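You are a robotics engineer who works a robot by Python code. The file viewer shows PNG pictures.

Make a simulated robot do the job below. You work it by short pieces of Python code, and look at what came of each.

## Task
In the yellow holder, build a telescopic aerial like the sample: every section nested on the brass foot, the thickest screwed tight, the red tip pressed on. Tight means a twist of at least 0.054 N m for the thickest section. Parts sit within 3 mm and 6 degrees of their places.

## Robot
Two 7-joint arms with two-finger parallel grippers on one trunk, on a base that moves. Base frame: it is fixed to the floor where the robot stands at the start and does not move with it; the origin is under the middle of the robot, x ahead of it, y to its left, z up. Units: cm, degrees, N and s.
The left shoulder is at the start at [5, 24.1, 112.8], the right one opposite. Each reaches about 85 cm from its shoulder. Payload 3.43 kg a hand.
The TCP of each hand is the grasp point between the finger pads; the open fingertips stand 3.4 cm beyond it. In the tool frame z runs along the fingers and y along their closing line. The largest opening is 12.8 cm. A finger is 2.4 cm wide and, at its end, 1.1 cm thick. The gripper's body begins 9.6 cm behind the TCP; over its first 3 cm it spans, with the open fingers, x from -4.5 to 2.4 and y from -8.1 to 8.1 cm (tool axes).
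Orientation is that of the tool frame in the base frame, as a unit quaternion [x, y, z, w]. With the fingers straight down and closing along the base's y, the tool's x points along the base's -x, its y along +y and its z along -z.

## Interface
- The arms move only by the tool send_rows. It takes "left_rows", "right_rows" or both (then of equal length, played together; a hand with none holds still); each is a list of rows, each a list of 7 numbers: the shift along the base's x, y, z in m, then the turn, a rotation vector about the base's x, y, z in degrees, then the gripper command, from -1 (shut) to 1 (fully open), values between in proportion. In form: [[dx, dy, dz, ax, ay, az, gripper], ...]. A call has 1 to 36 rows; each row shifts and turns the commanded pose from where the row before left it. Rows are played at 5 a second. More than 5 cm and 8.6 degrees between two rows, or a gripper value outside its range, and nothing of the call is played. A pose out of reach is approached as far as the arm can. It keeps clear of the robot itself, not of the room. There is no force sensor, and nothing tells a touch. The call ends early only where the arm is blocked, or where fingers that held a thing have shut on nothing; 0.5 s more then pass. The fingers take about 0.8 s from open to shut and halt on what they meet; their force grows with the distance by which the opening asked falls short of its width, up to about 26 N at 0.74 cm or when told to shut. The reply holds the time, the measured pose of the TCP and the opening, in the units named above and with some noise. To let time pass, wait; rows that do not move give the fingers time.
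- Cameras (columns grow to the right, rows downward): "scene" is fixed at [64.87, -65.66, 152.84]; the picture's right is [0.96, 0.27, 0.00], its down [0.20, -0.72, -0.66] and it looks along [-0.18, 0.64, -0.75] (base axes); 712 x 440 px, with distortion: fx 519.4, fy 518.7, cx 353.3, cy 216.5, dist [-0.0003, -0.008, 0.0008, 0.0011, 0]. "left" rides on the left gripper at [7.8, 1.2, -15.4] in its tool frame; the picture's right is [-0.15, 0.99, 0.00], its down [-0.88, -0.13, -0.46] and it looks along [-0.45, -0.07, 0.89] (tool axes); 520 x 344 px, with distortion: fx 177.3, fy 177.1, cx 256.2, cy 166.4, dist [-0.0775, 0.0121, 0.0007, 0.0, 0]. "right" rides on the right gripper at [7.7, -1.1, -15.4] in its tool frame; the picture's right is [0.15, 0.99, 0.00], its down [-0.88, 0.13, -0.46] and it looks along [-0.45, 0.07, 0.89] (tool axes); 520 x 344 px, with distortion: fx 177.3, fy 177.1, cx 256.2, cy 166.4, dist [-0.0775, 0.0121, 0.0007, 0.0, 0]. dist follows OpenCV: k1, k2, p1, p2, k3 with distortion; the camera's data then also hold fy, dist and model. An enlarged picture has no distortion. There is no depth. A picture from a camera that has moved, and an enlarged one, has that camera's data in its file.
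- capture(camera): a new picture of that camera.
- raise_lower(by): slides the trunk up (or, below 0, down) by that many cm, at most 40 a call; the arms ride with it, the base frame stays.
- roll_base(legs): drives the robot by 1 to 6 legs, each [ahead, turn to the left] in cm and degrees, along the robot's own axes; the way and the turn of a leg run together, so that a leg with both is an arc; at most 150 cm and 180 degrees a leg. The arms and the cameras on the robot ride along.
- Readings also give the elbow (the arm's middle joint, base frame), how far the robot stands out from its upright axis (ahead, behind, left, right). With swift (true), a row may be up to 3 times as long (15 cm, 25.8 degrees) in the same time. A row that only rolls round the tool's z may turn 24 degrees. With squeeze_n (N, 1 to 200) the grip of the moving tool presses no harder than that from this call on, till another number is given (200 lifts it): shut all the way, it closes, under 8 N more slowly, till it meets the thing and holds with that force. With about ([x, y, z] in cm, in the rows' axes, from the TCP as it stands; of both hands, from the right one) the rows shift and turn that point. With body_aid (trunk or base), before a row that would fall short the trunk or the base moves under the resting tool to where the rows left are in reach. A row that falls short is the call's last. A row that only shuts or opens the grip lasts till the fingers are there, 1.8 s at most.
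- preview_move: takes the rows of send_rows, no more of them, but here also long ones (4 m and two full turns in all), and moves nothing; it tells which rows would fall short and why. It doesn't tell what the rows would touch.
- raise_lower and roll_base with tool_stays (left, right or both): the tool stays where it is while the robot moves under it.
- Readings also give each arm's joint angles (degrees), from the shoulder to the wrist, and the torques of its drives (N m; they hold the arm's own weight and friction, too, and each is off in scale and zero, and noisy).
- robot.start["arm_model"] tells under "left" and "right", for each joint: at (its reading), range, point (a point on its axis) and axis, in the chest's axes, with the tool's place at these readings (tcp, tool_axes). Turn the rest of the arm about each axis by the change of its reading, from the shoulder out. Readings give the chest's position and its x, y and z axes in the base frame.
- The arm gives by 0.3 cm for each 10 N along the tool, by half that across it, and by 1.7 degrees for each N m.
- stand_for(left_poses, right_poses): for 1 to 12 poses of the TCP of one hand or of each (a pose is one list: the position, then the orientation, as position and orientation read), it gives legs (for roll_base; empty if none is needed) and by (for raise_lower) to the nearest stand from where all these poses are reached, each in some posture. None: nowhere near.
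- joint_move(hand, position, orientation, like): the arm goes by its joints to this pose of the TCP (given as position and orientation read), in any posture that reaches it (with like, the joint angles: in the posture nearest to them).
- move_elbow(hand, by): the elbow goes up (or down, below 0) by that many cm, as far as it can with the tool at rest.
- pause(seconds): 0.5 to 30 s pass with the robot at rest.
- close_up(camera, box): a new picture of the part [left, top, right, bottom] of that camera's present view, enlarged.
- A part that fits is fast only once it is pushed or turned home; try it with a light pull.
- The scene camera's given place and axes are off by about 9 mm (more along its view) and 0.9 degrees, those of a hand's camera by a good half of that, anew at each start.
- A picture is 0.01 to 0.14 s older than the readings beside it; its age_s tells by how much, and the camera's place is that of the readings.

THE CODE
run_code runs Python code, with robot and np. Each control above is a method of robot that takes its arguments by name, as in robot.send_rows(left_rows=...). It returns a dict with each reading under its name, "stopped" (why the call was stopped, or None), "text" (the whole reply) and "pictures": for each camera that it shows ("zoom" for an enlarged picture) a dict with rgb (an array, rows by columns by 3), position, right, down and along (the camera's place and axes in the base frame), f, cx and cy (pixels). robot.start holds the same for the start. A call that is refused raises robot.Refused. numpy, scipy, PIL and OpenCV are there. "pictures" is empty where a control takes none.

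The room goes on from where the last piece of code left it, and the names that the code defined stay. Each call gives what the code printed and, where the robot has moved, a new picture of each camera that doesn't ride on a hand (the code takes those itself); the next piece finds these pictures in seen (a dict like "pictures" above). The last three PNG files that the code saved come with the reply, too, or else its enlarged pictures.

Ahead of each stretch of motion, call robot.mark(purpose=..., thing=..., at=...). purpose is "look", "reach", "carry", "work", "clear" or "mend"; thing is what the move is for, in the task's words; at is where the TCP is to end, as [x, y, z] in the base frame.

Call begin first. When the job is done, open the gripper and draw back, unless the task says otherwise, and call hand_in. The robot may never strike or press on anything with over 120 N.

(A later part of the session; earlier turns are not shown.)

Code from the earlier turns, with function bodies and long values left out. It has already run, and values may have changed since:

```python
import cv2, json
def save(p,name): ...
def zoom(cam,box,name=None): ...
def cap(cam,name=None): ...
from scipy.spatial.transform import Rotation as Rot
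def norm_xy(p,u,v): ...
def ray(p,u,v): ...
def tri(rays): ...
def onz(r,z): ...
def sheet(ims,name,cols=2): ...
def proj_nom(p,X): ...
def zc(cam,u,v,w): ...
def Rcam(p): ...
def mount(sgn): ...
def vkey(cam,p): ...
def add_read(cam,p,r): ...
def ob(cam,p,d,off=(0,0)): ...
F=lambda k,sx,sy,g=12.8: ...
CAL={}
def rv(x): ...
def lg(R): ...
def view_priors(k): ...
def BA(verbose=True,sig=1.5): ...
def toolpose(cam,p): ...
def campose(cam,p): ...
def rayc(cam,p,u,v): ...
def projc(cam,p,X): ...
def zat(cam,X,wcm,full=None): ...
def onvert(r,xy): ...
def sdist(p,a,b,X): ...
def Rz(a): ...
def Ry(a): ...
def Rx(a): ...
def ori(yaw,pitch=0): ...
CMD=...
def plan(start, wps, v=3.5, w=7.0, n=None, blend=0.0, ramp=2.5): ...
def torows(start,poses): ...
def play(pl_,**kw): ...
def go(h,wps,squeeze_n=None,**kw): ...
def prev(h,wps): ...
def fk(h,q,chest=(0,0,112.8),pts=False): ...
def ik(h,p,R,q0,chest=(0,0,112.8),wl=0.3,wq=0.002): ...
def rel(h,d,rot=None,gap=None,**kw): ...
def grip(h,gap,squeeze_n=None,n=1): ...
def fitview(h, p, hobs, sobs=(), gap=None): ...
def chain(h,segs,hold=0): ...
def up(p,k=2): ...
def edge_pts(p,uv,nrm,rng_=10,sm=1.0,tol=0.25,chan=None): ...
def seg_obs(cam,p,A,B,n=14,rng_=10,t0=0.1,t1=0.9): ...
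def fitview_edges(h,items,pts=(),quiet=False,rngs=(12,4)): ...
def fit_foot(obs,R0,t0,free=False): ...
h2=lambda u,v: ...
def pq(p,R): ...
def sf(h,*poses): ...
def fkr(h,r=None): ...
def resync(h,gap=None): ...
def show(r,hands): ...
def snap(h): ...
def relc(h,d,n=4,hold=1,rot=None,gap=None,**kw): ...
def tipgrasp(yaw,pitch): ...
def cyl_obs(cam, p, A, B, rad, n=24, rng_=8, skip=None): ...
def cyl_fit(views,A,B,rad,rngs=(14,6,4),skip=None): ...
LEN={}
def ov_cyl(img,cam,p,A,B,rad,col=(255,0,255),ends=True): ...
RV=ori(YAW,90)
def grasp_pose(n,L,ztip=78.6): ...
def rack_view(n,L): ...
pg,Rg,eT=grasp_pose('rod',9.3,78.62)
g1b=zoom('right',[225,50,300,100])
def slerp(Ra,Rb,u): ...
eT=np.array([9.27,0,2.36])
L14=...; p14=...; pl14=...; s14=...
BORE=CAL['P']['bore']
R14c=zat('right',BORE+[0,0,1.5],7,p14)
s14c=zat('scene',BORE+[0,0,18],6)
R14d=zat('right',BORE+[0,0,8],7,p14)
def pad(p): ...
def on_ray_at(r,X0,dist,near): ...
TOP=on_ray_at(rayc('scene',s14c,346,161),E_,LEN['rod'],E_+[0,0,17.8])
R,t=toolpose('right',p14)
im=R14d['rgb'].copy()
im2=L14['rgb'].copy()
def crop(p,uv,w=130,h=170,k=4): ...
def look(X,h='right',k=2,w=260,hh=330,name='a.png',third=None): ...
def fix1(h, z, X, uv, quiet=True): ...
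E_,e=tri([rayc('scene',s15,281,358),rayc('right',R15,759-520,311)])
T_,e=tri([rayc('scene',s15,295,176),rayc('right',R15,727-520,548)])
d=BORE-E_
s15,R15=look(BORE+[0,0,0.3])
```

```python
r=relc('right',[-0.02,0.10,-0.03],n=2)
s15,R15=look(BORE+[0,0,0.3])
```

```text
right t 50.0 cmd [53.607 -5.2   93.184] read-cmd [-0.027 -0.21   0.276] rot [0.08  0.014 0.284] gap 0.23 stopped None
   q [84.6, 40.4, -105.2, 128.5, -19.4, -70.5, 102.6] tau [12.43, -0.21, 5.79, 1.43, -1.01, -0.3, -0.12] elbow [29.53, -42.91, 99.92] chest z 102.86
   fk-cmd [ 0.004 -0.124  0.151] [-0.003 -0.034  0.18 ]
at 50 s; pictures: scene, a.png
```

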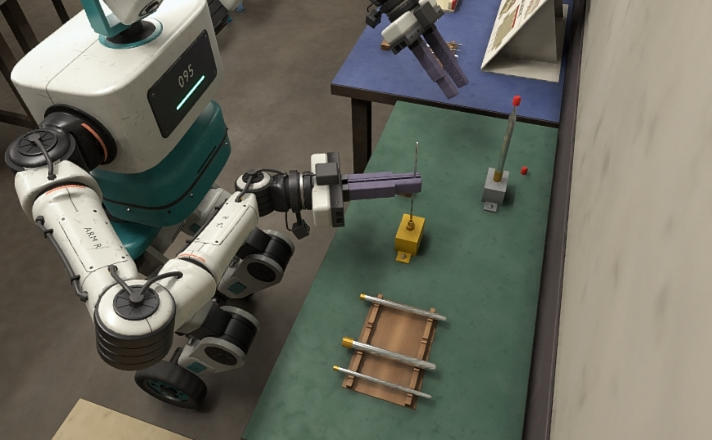

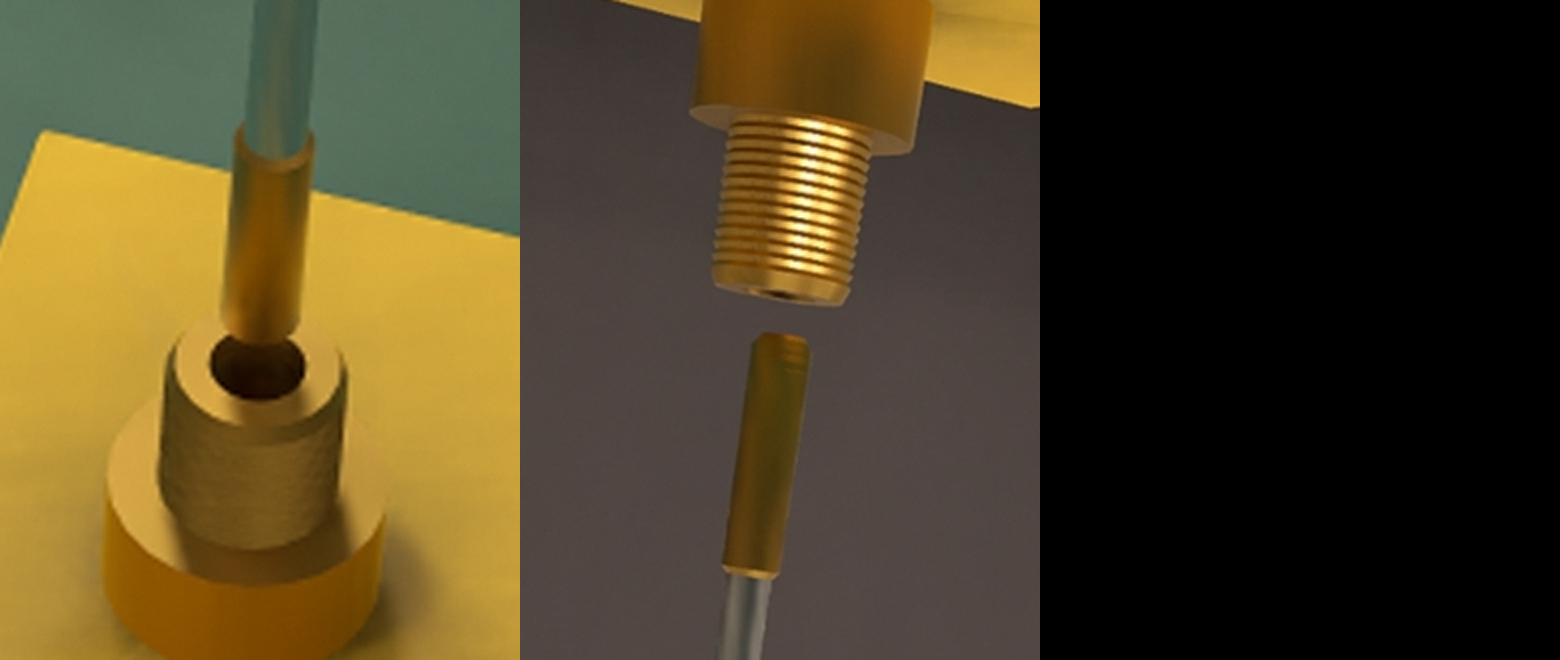

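```python
r=relc('right',[0.0,-0.05,-0.52],n=1,hold=0)
s15,R15=look(BORE+[0,0,0.3])
```

```text
right t 50.5 cmd [53.607 -5.25  92.664] read-cmd [ 0.113 -0.23   0.026] rot [0.08  0.014 0.284] gap 0.23 stopped None
   q [83.6, 40.5, -105.6, 128.3, -20.8, -70.4, 103.0] tau [11.72, 0.61, 5.65, 1.25, -1.15, -0.17, -0.05] elbow [29.38, -42.63, 99.61] chest z 102.86
   fk-cmd [-0.108 -0.131  0.002] [ 0.003 -0.024  0.314]
at 51 s; pictures: scene, a.png
```

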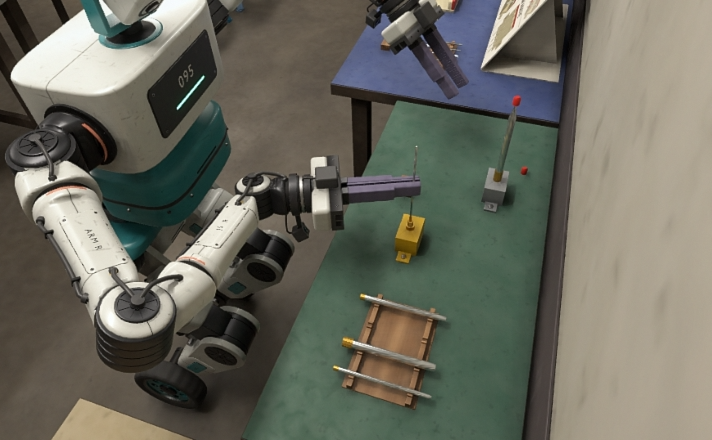

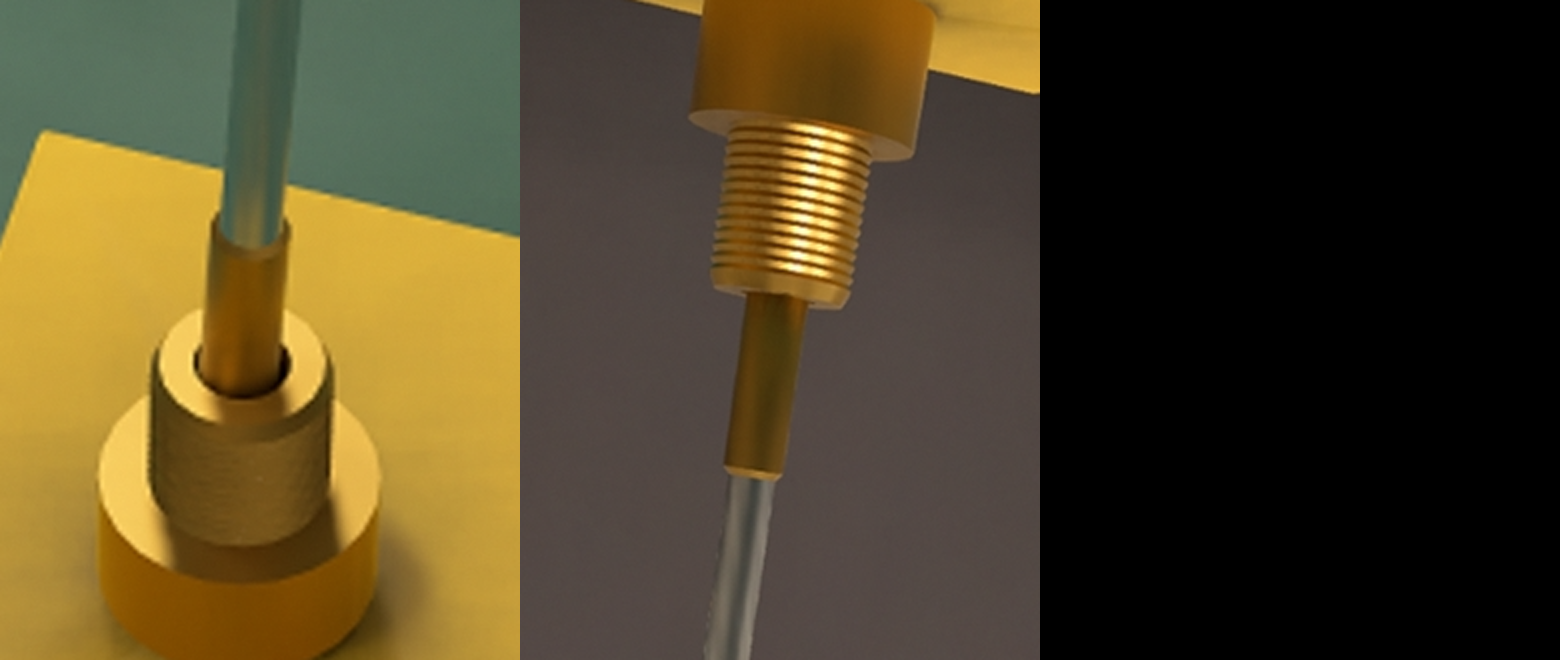

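```python
r=relc('right',[0.06,0.0,-0.45],n=3,hold=0)
s15,R15=look(BORE+[0,0,0.3])
g2b=zoom('right',[225,50,300,100]); sheet([g1b,g2b],'b.png')
```

```text
right t 51.3 cmd [53.667 -5.25  92.214] read-cmd [ 0.093 -0.16   0.046] rot [ 0.    -0.     0.204] gap 0.23 stopped None
   q [83.0, 40.3, -105.7, 127.7, -21.5, -70.2, 103.3] tau [11.46, -0.22, 5.6, 1.18, -1.11, -0.35, -0.07] elbow [30.01, -42.87, 99.36] chest z 102.86
   fk-cmd [-0.035 -0.077  0.056] [ 0.046 -0.02   0.305]
at 51 s; pictures: scene, a.png, b.png
```

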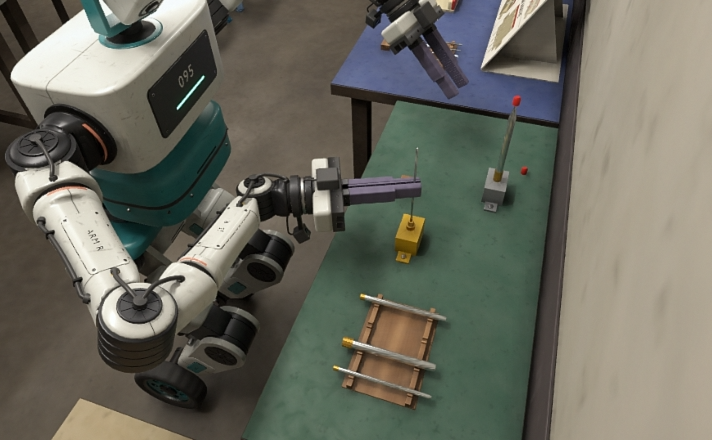

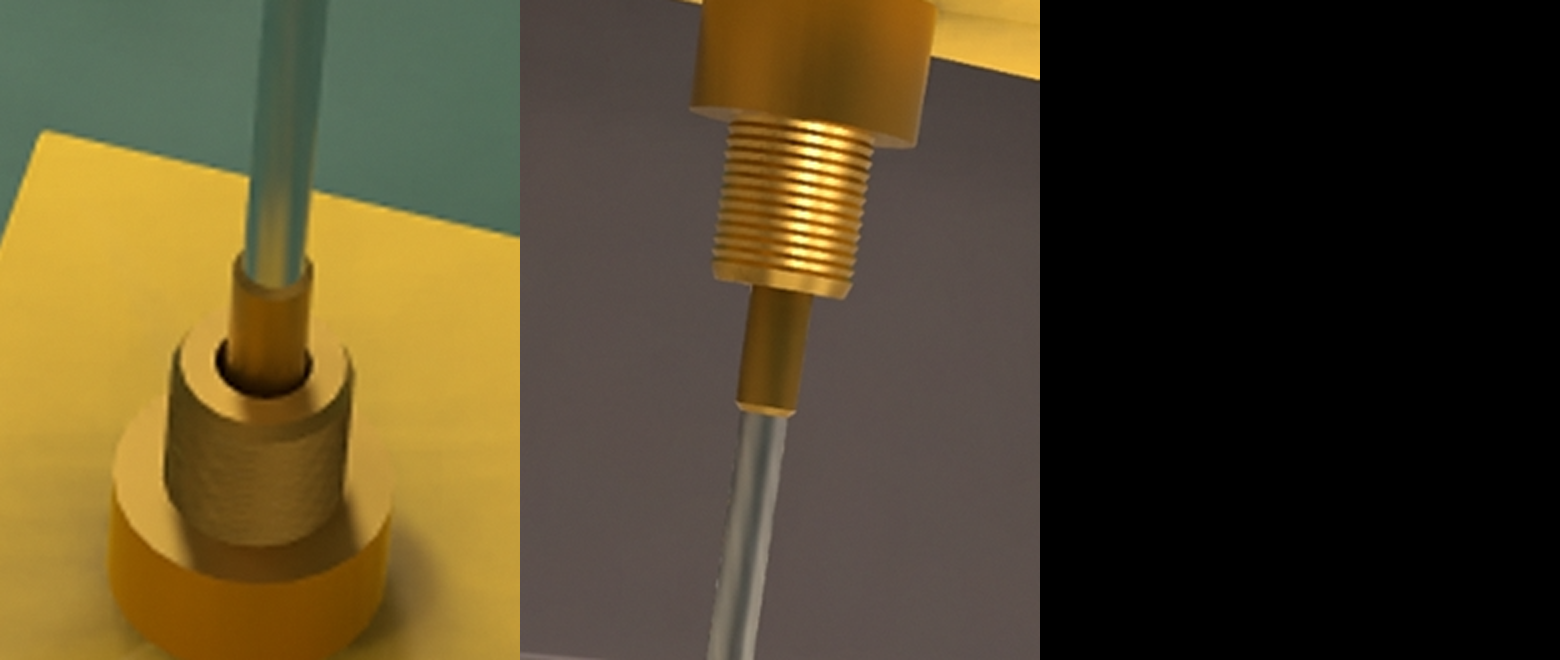

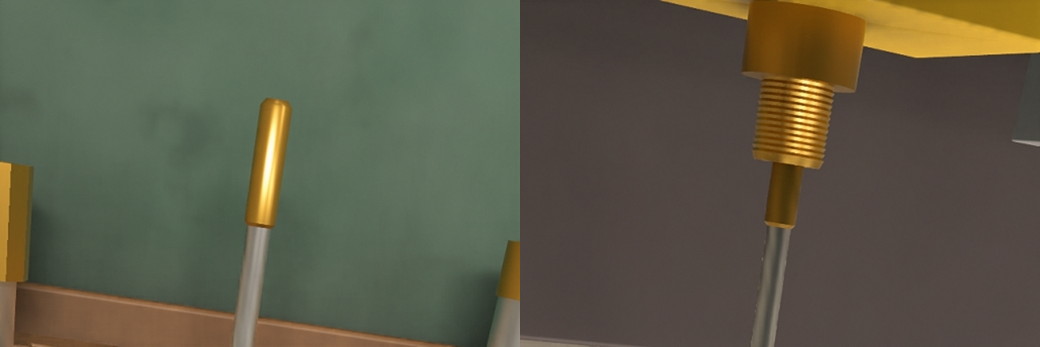

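```python
r=relc('right',[-0.03,0.0,-0.28],n=2,hold=0)
s15,R15=look(BORE+[0,0,0.3])
g2b=zoom('right',[225,50,300,100]); sheet([g1b,g2b],'b.png')
```

```text
right t 52.2 cmd [53.637 -5.25  91.934] read-cmd [-0.007 -0.13   0.156] rot [ 0.042 -0.239  0.19 ] gap 0.23 stopped None
   q [82.4, 40.3, -105.8, 127.6, -22.3, -70.4, 103.4] tau [10.1, -0.14, 4.53, 0.83, -0.54, -0.02, -0.05] elbow [29.82, -42.79, 99.14] chest z 102.85
   fk-cmd [-0.157 -0.044  0.047] [ 0.051 -0.166  0.2  ]
at 52 s; pictures: scene, a.png, b.png
```

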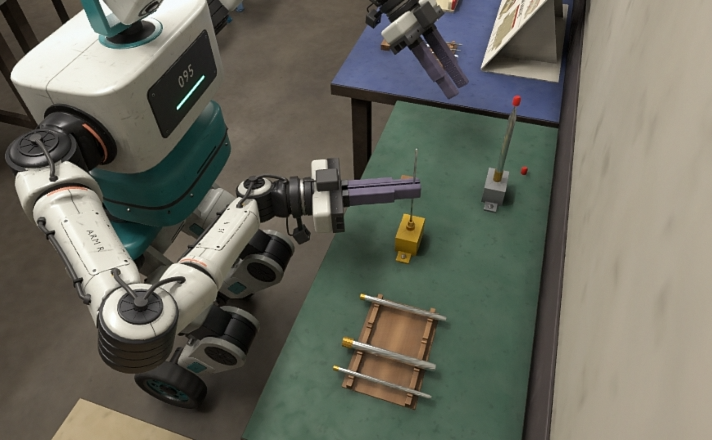

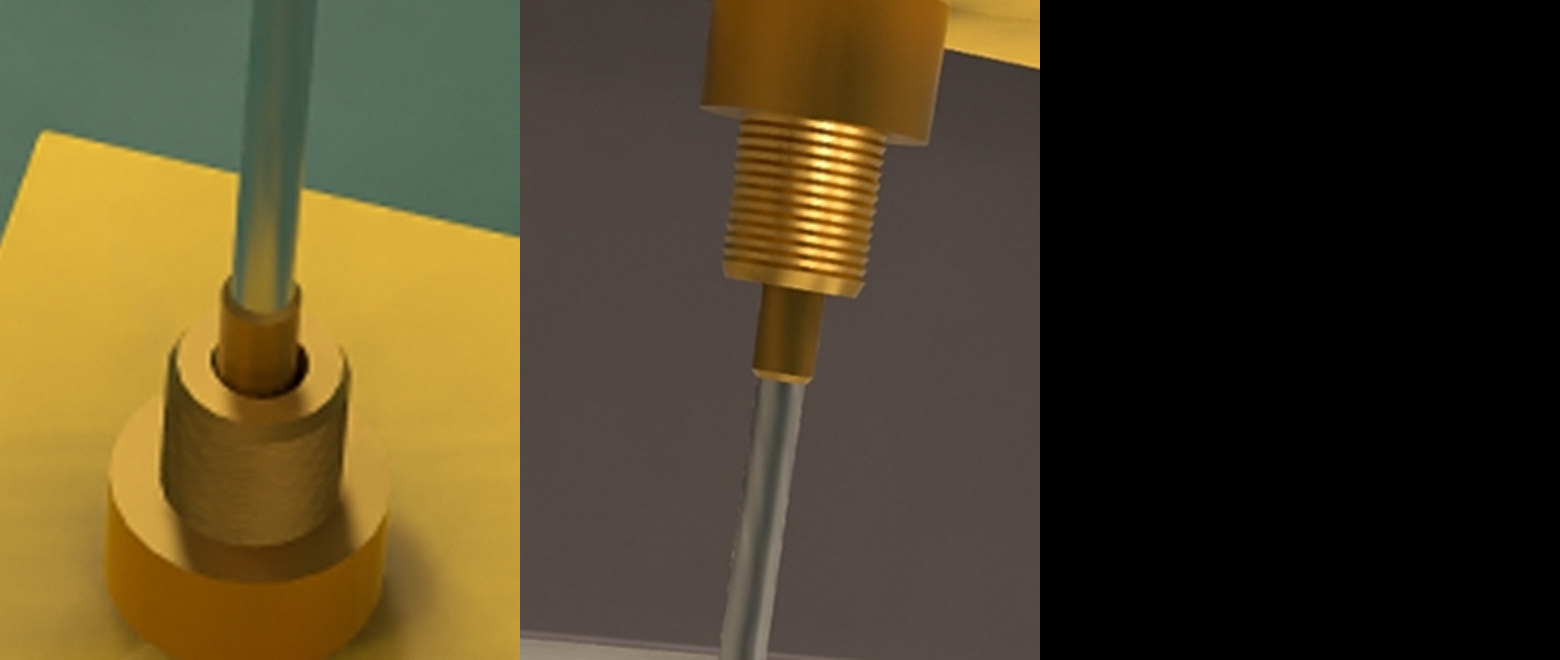

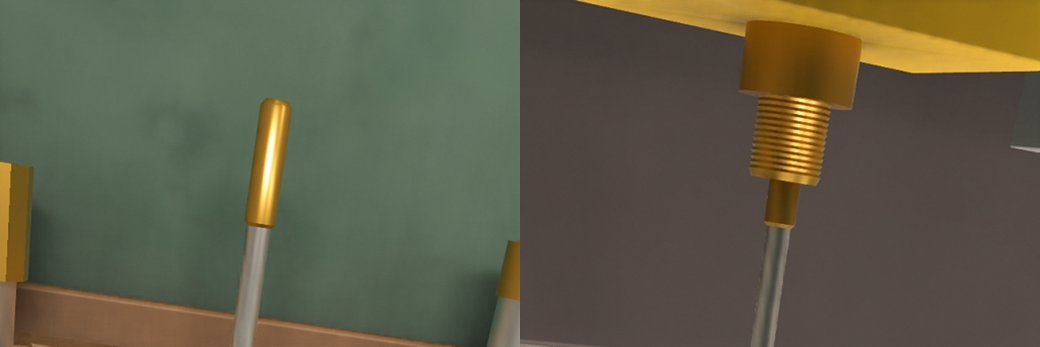

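```python
robot.mark(purpose='clear',thing='thinnest section',at=[float(x) for x in CMD['right'][0]-4*RV[:,2]])
r=grip('right',3.0)
s15,R15=look(BORE+[0,0,0.3])
p=snap('right'); save(p,'b.png'); s16=zat('scene',BORE+[0,0,9],32); save(s16,'c.png')
```

```text
right t 52.9 cmd [53.637 -5.25  91.934] read-cmd [ 0.093 -0.03  -0.094] rot [ 0.108 -0.146  0.124] gap 3.04 stopped None
   q [82.3, 40.2, -105.9, 127.5, -22.5, -70.4, 103.5] tau [12.32, -0.07, 5.68, 1.41, -0.97, -0.26, -0.11] elbow [29.39, -42.84, 99.17] chest z 102.84
   fk-cmd [-0.157  0.011 -0.059] [ 0.052 -0.183  0.26 ]
at 53 s; pictures: scene, a.png, b.png, c.png
```

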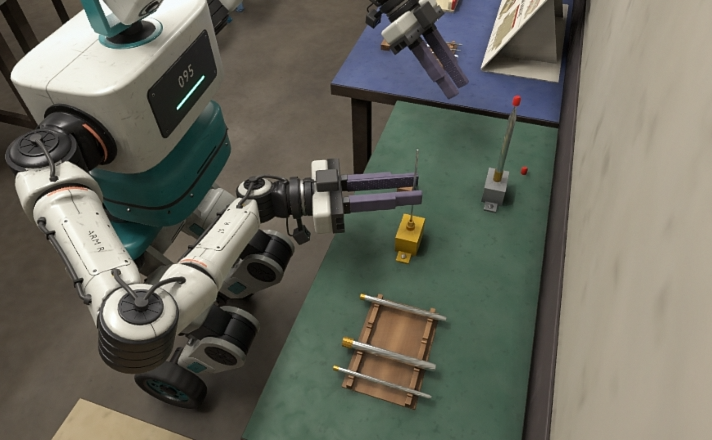

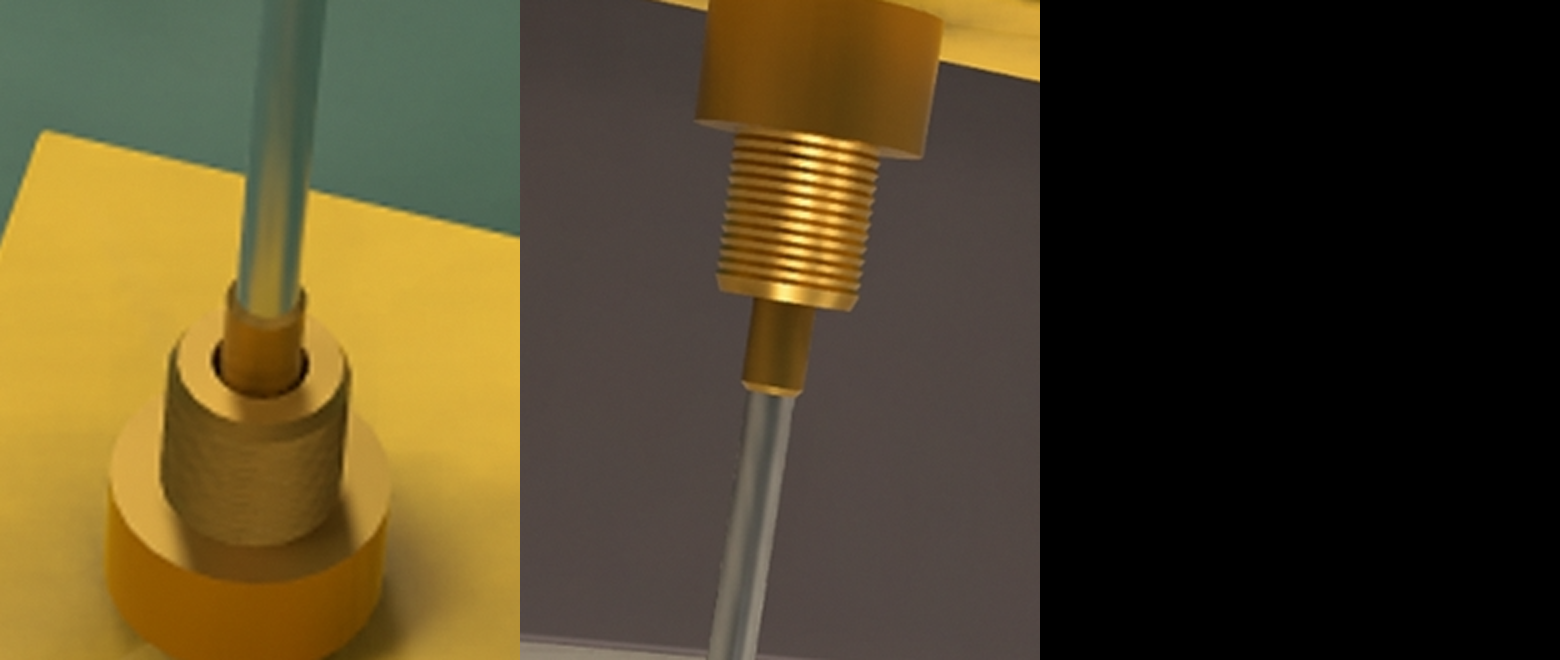

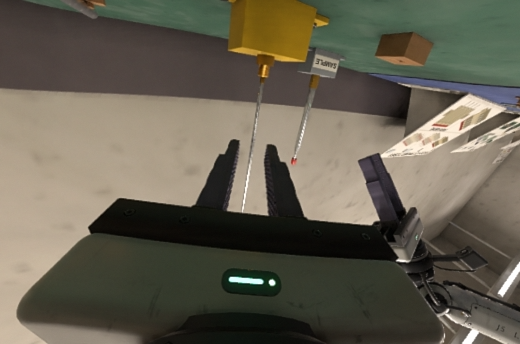

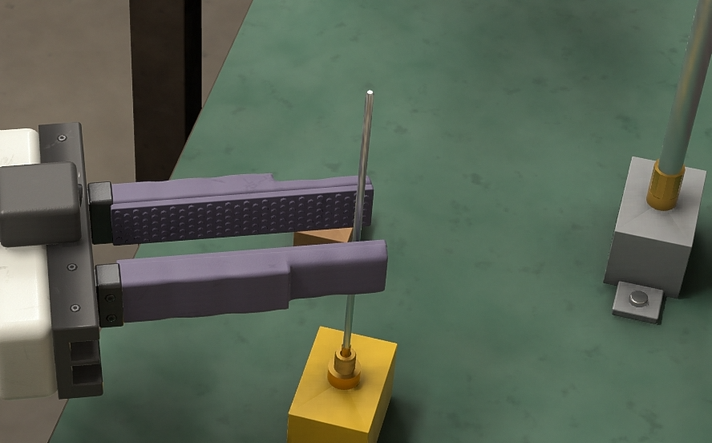

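```python
def hand_pts(gap):
    P=[]
    def box(x,y,z):
        for a in np.linspace(*x,max(2,int((x[1]-x[0])/0.8)+1)):
            for b in np.linspace(*y,max(2,int((y[1]-y[0])/0.8)+1)):
                for c in np.linspace(*z,max(2,int((z[1]-z[0])/0.8)+1)): P.append((a,b,c))
    g=gap/2
    box((-1.2,1.2),(g,g+1.2),(0,3.4));box((-1.2,1.2),(-g-1.2,-g),(0,3.4));box((-1.2,1.2),(g,g+1.6),(-9.6,0));box((-1.2,1.2),(-g-1.6,-g),(-9.6,0))
    box((-2.6,2.6),(-8.1,8.1),(-15,-9.6));box((-5,-2.6),(-2,2),(-15,-9.6));box((-4.3,4.3),(-4.3,4.3),(-28,-15));box((6,10.5),(-3,3),(-19,-14.5))
    return np.array(P)
def clearance(ps,xy=None,zr=(82,101.3)):
    xy=BORE[:2] if xy is None else np.array(xy); out=[]
    for p,R,g in ps:
        X=hand_pts(g)@R.T+p; dz=np.maximum(0,np.maximum(zr[0]-X[:,2],X[:,2]-zr[1])); out.append(np.sqrt(((X[:,:2]-xy)**2).sum(1)+dz**2).min())
    return np.round(out,1)
def to_section(n,L,ztip,gap,name):
    global pg,Rg,eT
    pg,Rg,eT=grasp_pose(n,L,ztip); P=CMD['right'][0]; R0=CMD['right'][1]
    ps=chain('right',[([(P-4.5*R0[:,2]+[0,0,0.5],),(pg+[-1,1.5,6],slerp(R0,Rg,0.95),gap),(pg+[0,0,3],Rg),(pg,)],dict(v=2.6,w=7,blend=1.2,ramp=4))],hold=1)
    c=clearance(ps); pv=robot.preview_move(right_rows=torows(CMD['right'],ps))['text']; print(len(ps),pv,c)
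    if pv.startswith('every') and c.min()>1.2:
        robot.mark(purpose='reach',thing=name,at=[float(x) for x in pg])
        play({'right':ps},squeeze_n=200); return rack_view(n,L)
out=to_section('t2',8.0,78.66,2.4,'second section')
```

```text
22 every row is in reach [ 1.4  1.4  2.1  2.8  3.3  3.9  5.4  7.2  9.2 11.3 12.2 12.7 13.6 14.9 16.6 18.2 19.5 20.1 20.4 20.4 20.4 20.4]
right t 57.6 cmd [ 57.943 -33.229  82.06 ] read-cmd [-0.203  0.109  0.04 ] rot [ 0.112 -0.117  0.215] gap 2.43 stopped None
   q [102.2, 40.5, -107.1, 64.7, 102.4, -85.7, 24.8] tau [16.0, -0.77, 4.99, -0.93, -0.06, 0.05, -0.03] elbow [29.39, -42.83, 107.25] chest z 102.83
   fk-cmd [-0.126  0.24   0.099] [ 0.157 -0.092  0.29 ]
ends in tool [ 7.873 -0.135  2.497] [-7.152 -0.211  2.525] tip z 78.75393539691663
at 58 s; pictures: scene, a.png
```

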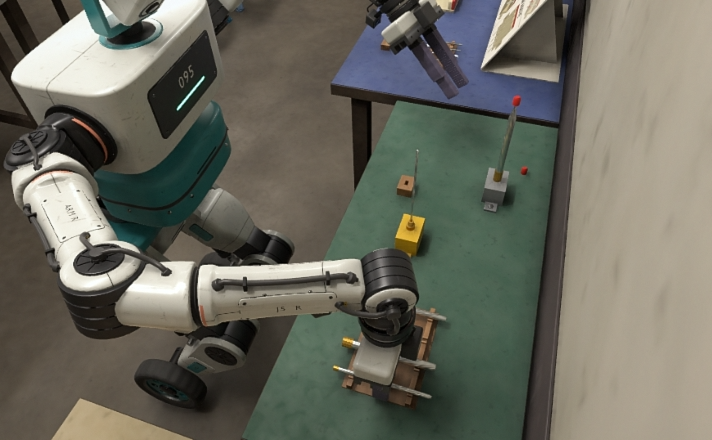

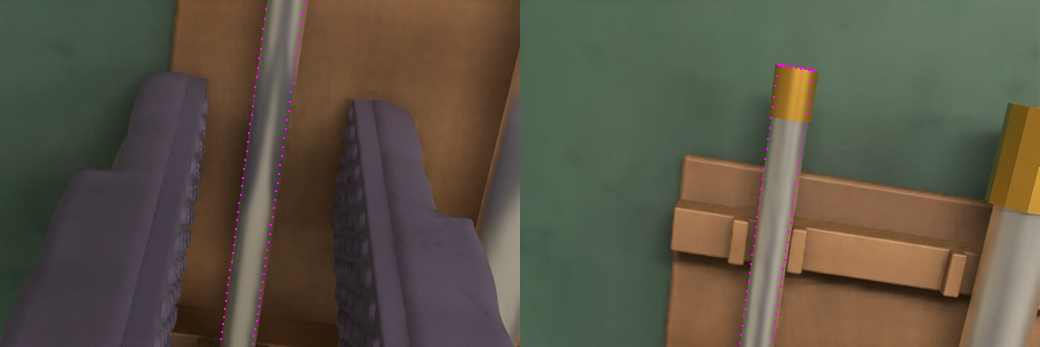

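```python
P=CMD['right'][0]+[0,-0.08,-0.03]
r=play({'right':[[P,Rg,1.6],[P,Rg,0]]},squeeze_n=12)
g0b=zoom('right',[225,60,300,110]); st=zat('scene',BORE+[0,0,16.8],6); g0=zoom('right',[205,125,300,190]); pl_=snap('left')
sheet([st,g0b,pl_,g0],'a.png')
```

```text
right t 59.4 cmd [ 57.943 -33.309  82.03 ] read-cmd [-0.083  0.049  0.16 ] rot [ 0.226 -0.12   0.215] gap 0.59 stopped None
   q [102.2, 40.6, -107.0, 64.5, 102.4, -85.8, 24.7] tau [16.12, -1.67, 5.17, -0.82, 0.17, 0.08, -0.07] elbow [29.39, -42.83, 107.25] chest z 102.83
   fk-cmd [-0.101  0.158  0.196] [ 0.217 -0.109  0.114]
at 59 s; pictures: scene, a.png
```

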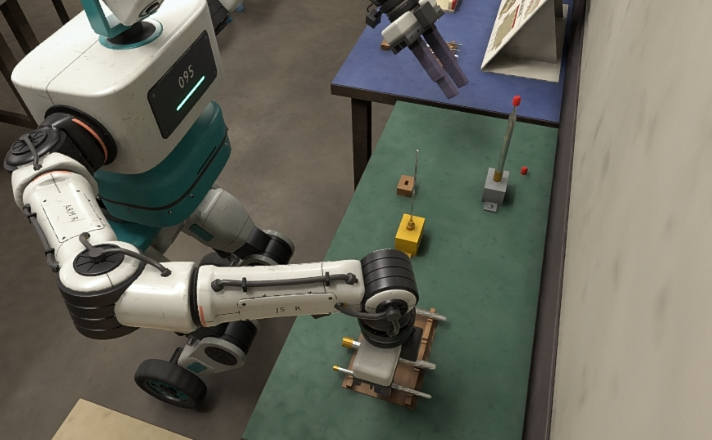

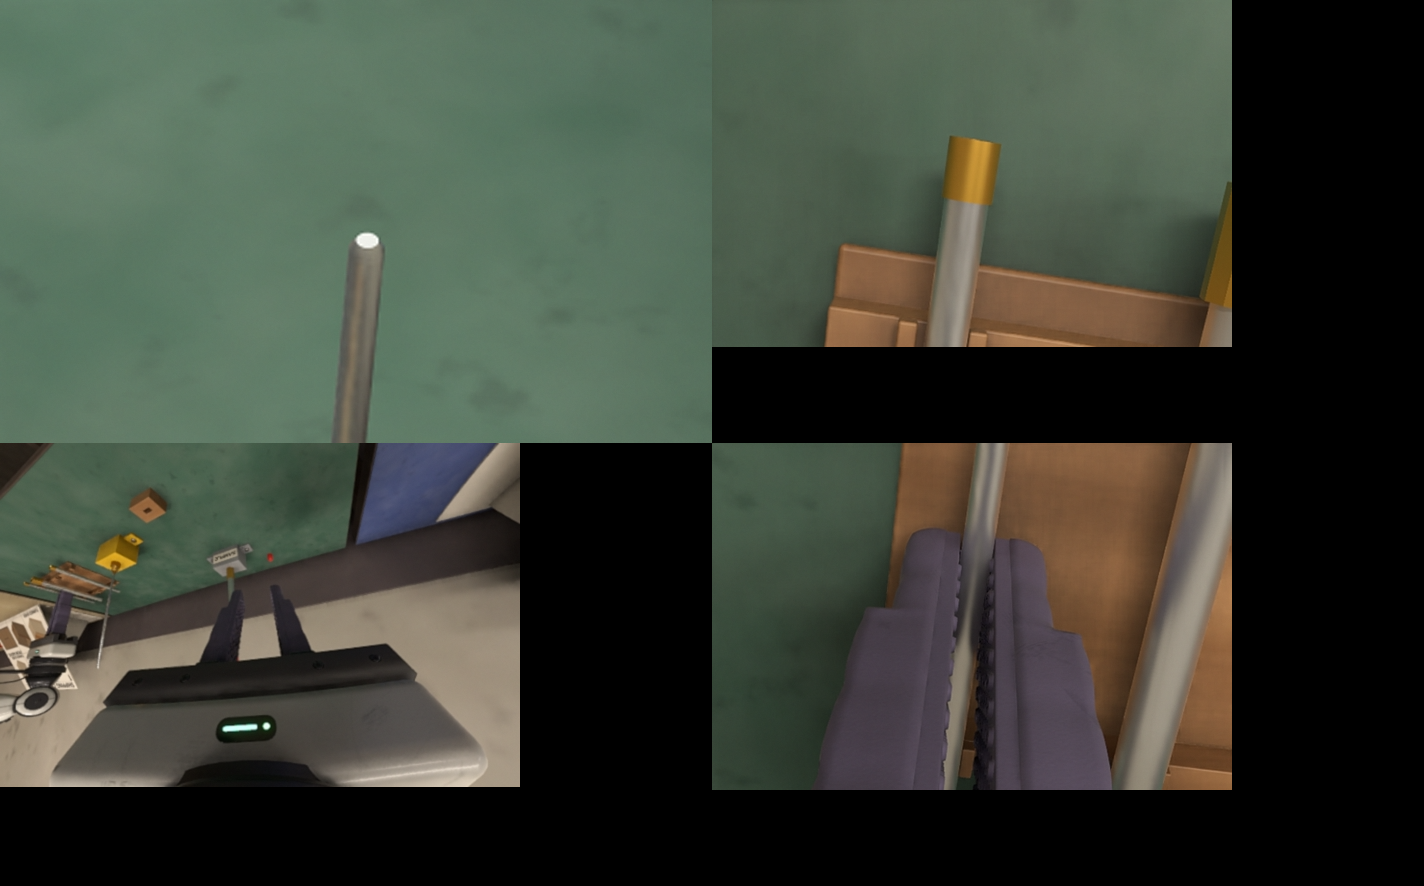

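```python
RTOP=onz(rayc('scene',st,367,240.5),BORE[2]-1.0+LEN['rod']); print(RTOP)
def carry(n,eT,name,hov=0.8,seat=None):
    P=CMD['right'][0]; Ph=RTOP+[0,0,hov]-RV@eT
    ps=chain('right',[([(P+[0,0,3.5],),(Ph+[0,-4,1.5],slerp(Rg,RV,0.95)),(Ph+[0,-0.3,1.2],RV),(Ph,RV)],dict(v=2.3,w=6.5,blend=1.2,ramp=5))],hold=1)
    dm=[]
    for p_,R_,g_ in ps:
        X=np.array([p_+R_@(eT-[s,0,0]) for s in np.linspace(0,LEN[n],40)]); dz=np.maximum(0,X[:,2]-RTOP[2]); dm.append((np.sqrt(((X[:,:2]-RTOP[:2])**2).sum(1)+dz**2).min(),X[:,2].min()))
    dm=np.array(dm); pv=robot.preview_move(right_rows=torows(CMD['right'],ps))['text']; c=clearance(ps); print(len(ps),pv,dm.T.round(1),c.min())
    if pv.startswith('every') and dm[:,0].min()>hov-0.05 and c.min()>3:
        robot.mark(purpose='carry',thing=name,at=[float(x) for x in (BORE if seat is None else seat)-RV@eT]); return play({'right':ps})
eT=np.array([7.9,0,2.55])
r=carry('t2',eT,'second section')
if r:
    V=look(RTOP+[0,0,0.6],third='left'); g1b=zoom('right',[225,60,300,110]); stt=zat('scene',RTOP+[0,0,0.8+15],6); sheet([g0b,g1b,stt],'b.png')
```

```text
[ 55.984  -4.873 100.623]
25 every row is in reach [[ 28.3  28.3  28.3  27.7  26.8  25.3  23.7  22.2  20.6  19.   17.4  15.8  14.2  12.6  11.    9.5   8.    6.5   4.8   3.3   2.2   1.6   1.    0.8   0.8]
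 [ 79.7  80.4  81.5  82.6  83.8  84.8  85.8  86.8  87.8  88.9  90.1  91.4  92.7  94.1  95.5  97.1  98.7 100.4 101.8 102.4 102.4 102.2 101.6 101.4 101.4]] 6.8
right t 64.6 cmd [ 53.588  -5.745 109.323] read-cmd [-0.088 -0.015  0.177] rot [-0.174  0.052 -0.13 ] gap 0.59 stopped None
   q [110.5, 42.6, -96.4, 130.7, 14.8, -66.9, 94.1] tau [11.41, -0.16, 5.76, -1.69, -1.02, 0.01, -0.12] elbow [27.8, -43.63, 111.01] chest z 102.78
   fk-cmd [-0.083  0.076  0.187] [-0.161  0.044 -0.165]
at 65 s; pictures: scene, a.png, b.png
```

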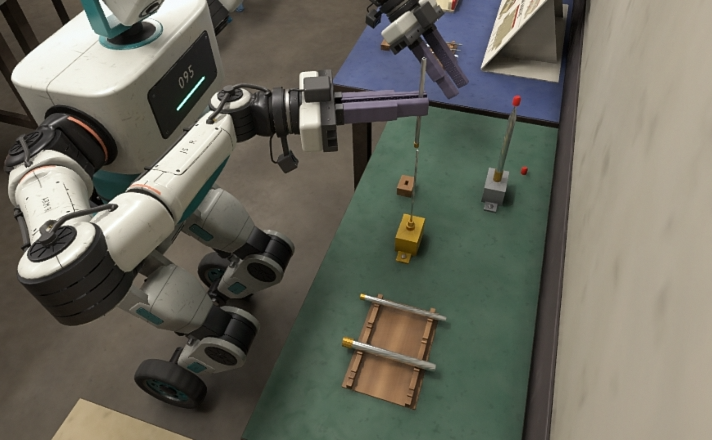

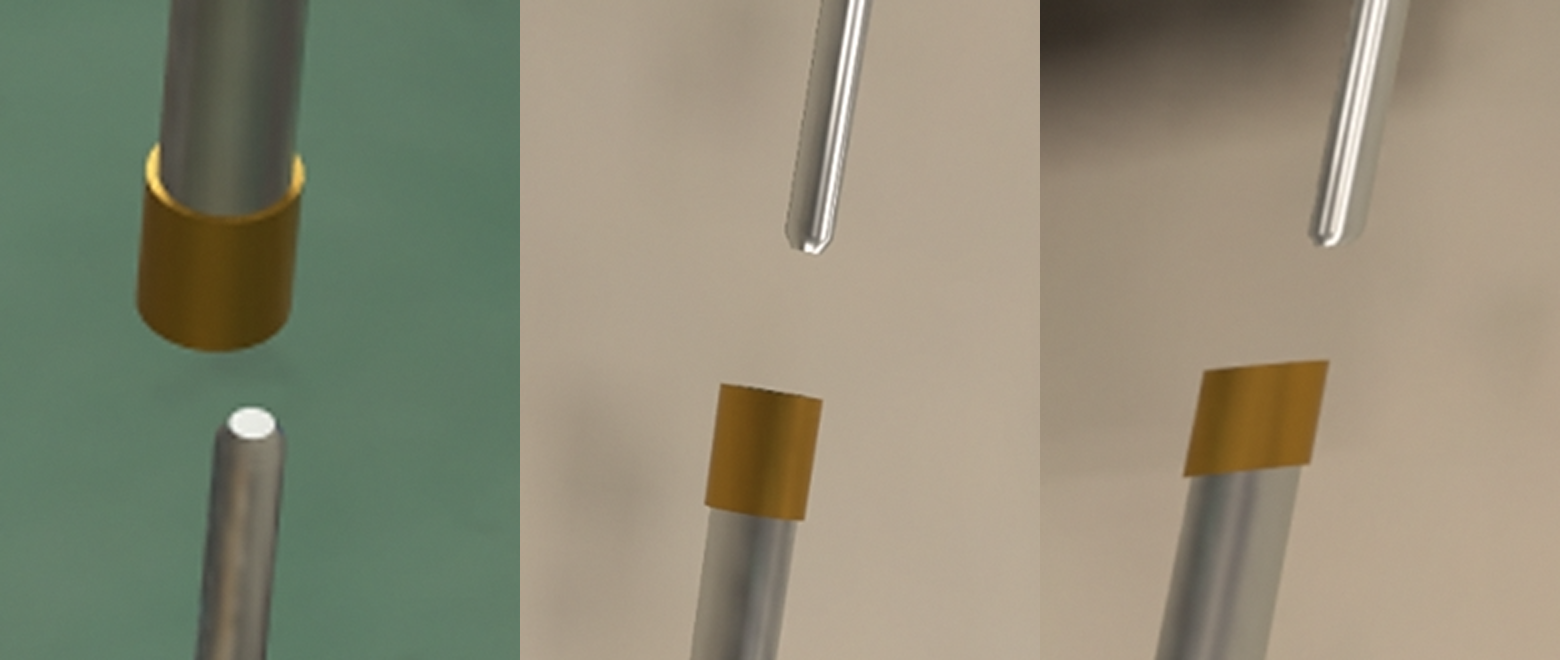

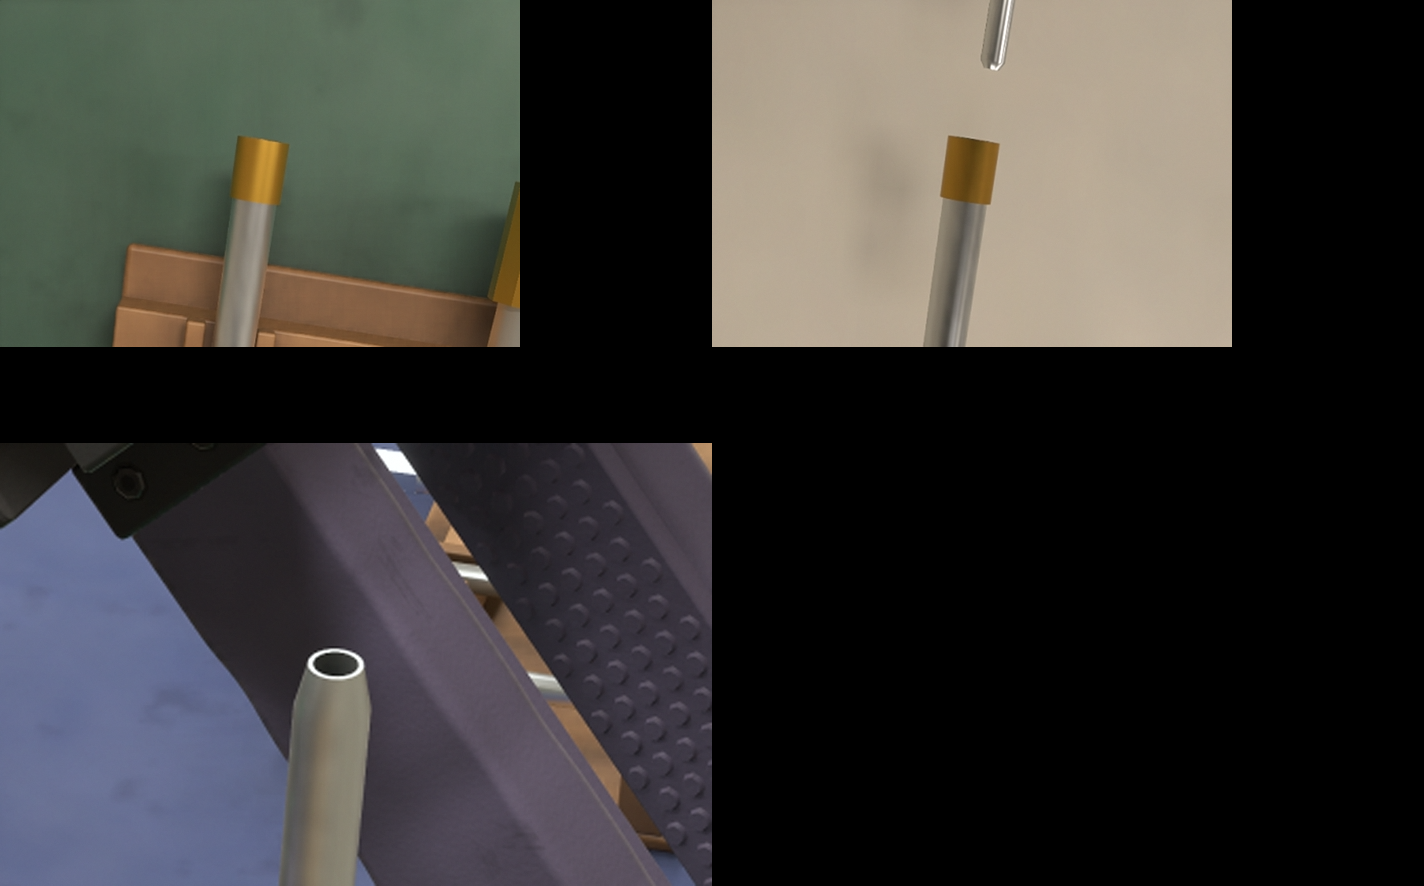

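```python
def offs(V,rod,mouth,cams=('scene','right','left'),W=520):
    global RTOP
    if rod[0] is not None: RTOP=onz(rayc('scene',V[0],*rod[0]),RTOP[2])
    for i in range(1,len(V)): fix1(cams[i],V[i],RTOP,(rod[i][0]-W*i,rod[i][1]))
    M,e=tri([rayc(cams[i],V[i],mouth[i][0]-W*i,mouth[i][1]) for i in range(len(V))]); print('rod top',RTOP,'mouth-rod',M-RTOP,np.round(e,3)); return M
M=offs(V,[(252,423),(807,253),(1335,246)],[(214,299),(771.5,391.5),(1266.5,365.5)])
TT=on_ray_at(rayc('scene',stt,335.5,664-443),M,LEN['t2'],M+[0,0,15]); print('tilt',np.degrees((TT-M)[:2]/15),'rod tilt',np.degrees((RTOP-BORE)[:2]/16.8))
R,t=toolpose('right',V[1]); print(R.T@(M-t),R.T@(TT-t),t-CMD['right'][0])
```

```text
rod top [ 55.984  -4.866 100.623] mouth-rod [-0.211 -0.198  0.906] [0.006 0.004 0.004]
tilt [ 0.258 -0.155] rod tilt [ 0.556 -0.963]
[ 7.895 -0.011  2.364] [-7.129 -0.114  2.395] [-0.04  -0.088  0.104]
at 65 s; pictures: none, as the robot has not moved
```

```python
r=relc('right',[0.19,0.17,-0.6],n=3,hold=0)
V=look(RTOP+[0,0,0.6],third='left')
```

```text
right t 65.4 cmd [ 53.778  -5.575 108.723] read-cmd [-0.158 -0.035 -0.003] rot [-0.174  0.052  0.03 ] gap 0.59 stopped None
   q [109.4, 42.3, -96.8, 130.6, 13.4, -67.1, 94.5] tau [11.52, -0.14, 5.58, -1.93, -1.07, 0.0, -0.1] elbow [28.03, -43.7, 110.66] chest z 102.78
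   fk-cmd [-0.1    0.032  0.058] [-0.212  0.132 -0.179]
at 65 s; pictures: scene, a.png
```

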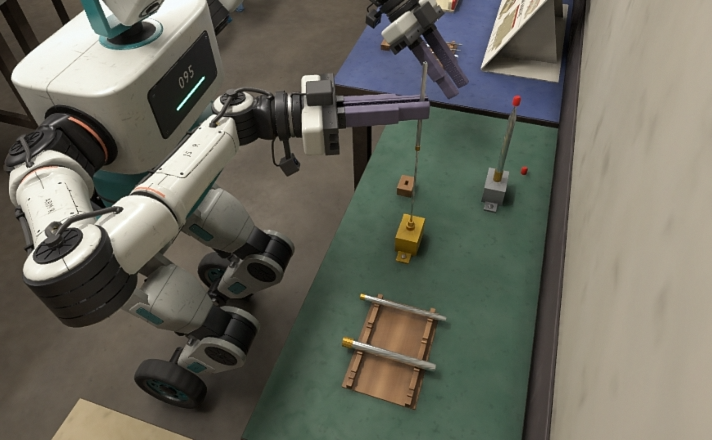

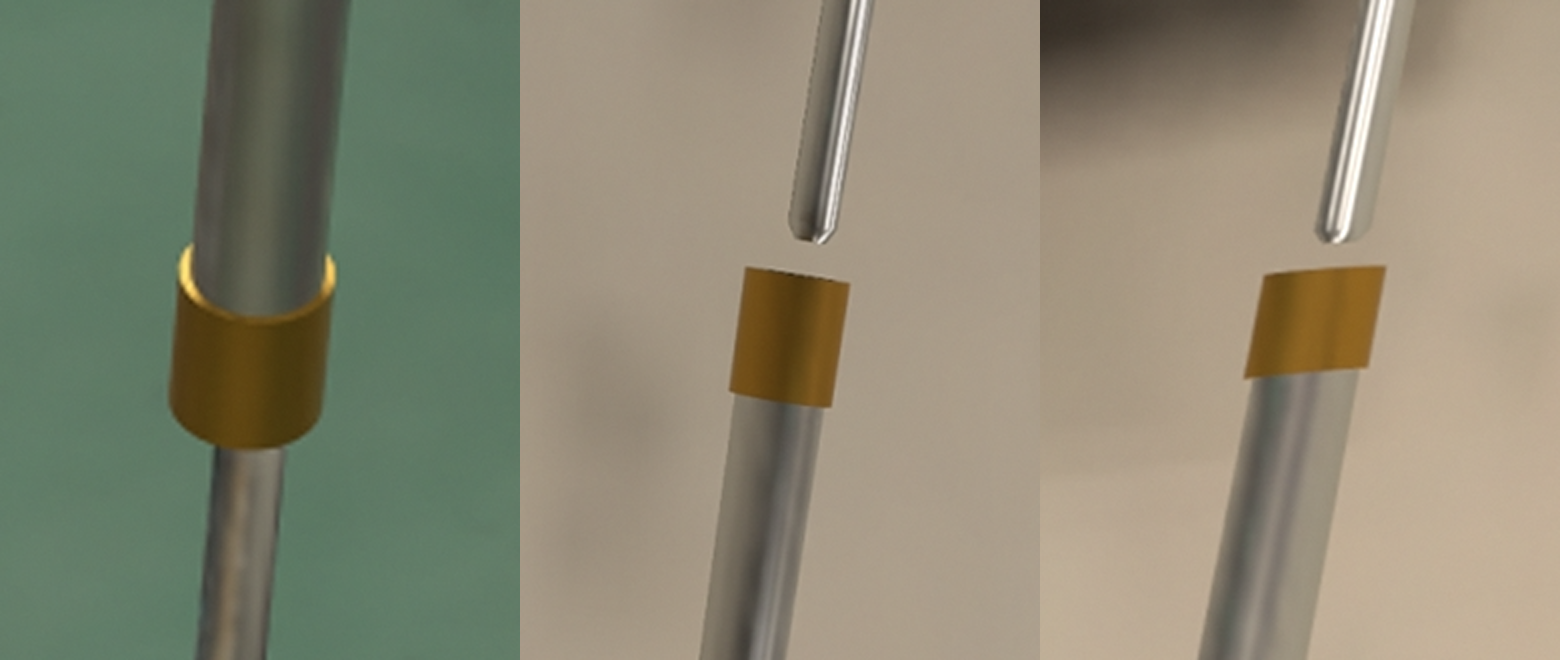

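```python
M=offs(V,[None,(811,242),(1340,243)],[(245,398),(797.5,275),(1325,271)])
d=RTOP-M; print(d)
r=relc('right',[0.7*d[0],0.7*d[1],-0.6],n=2,hold=0)
V=look(RTOP+[0,0,0.0],third='left')
```

```text
rod top [ 55.984  -4.866 100.623] mouth-rod [-0.033 -0.073  0.218] [0.007 0.005 0.004]
[ 0.033  0.073 -0.218]
right t 66.3 cmd [ 53.801  -5.524 108.123] read-cmd [-0.001 -0.006  0.047] rot [-0.174  0.052 -0.13 ] gap 0.59 stopped None
   q [108.5, 42.0, -97.0, 130.5, 12.2, -67.3, 94.8] tau [11.16, -0.6, 5.61, -1.38, -1.2, -0.19, -0.05] elbow [28.01, -43.27, 110.31] chest z 102.78
   fk-cmd [-0.015  0.122  0.182] [-0.2    0.049 -0.146]
at 66 s; pictures: scene, a.png
```

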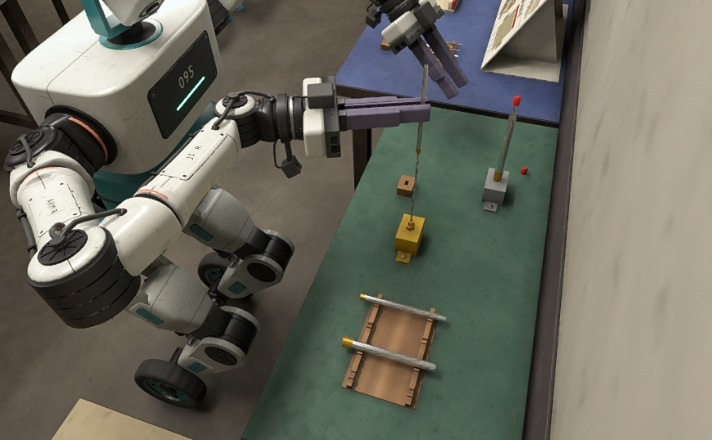

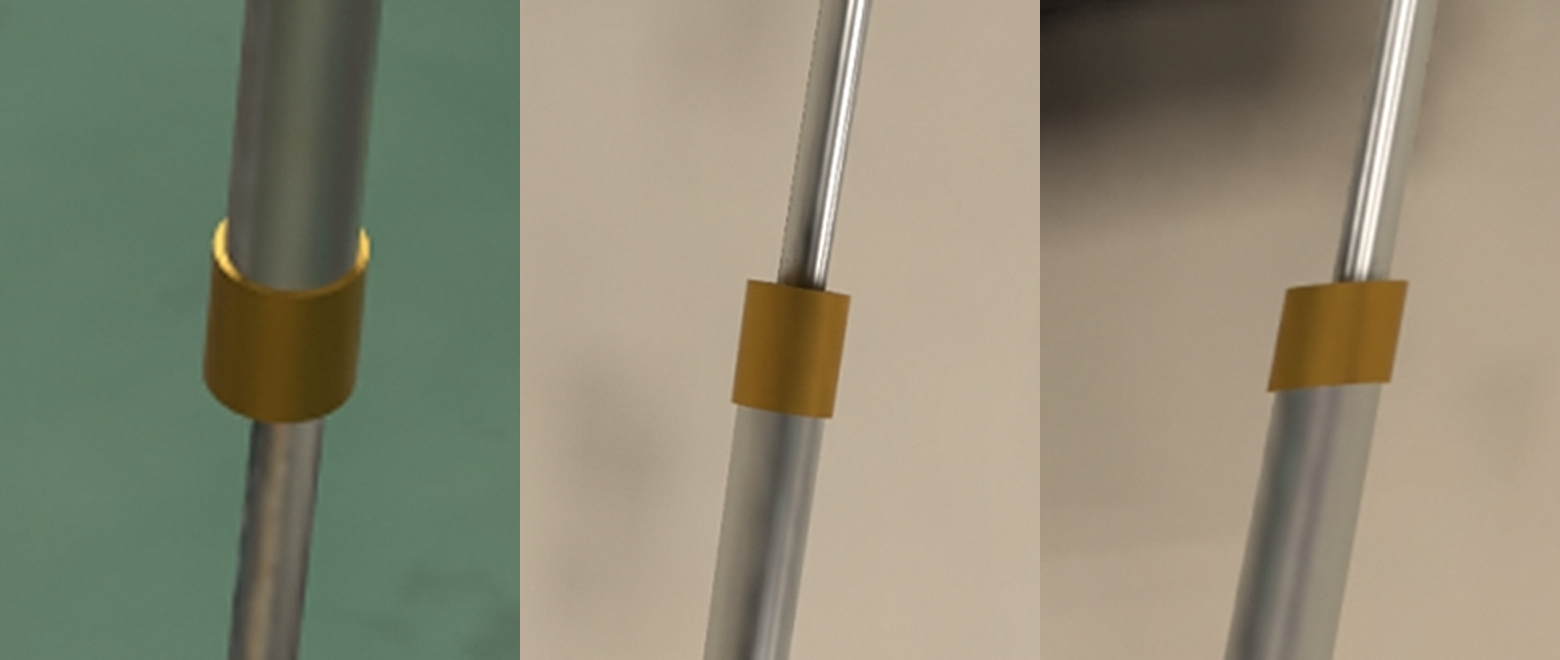

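```python
eT=np.array([7.895,-0.01,2.364]); BIAS=np.array([-0.03,-0.05,0.03])
def at_mouth(z): return np.array([BORE[0],BORE[1],z])-RV@eT-BIAS
r=play({'right':chain('right',[([(at_mouth(97),),(at_mouth(86.5),)],dict(v=1.3,ramp=4,blend=1))])})
V=look(BORE+[0,0,1.6],k=2,hh=340)
```

```text
right t 69.7 cmd [53.626 -5.333 94.365] read-cmd [0.034 0.083 0.065] rot [-0.268  0.117 -0.036] gap 0.59 stopped None
   q [89.5, 39.6, -107.9, 129.2, -16.5, -71.8, 104.3] tau [12.03, -0.22, 5.8, 0.78, -1.0, -0.34, -0.12] elbow [29.87, -42.46, 101.98] chest z 102.87
   fk-cmd [0.002 0.167 0.073] [-0.199  0.079 -0.16 ]
at 70 s; pictures: scene, a.png
```

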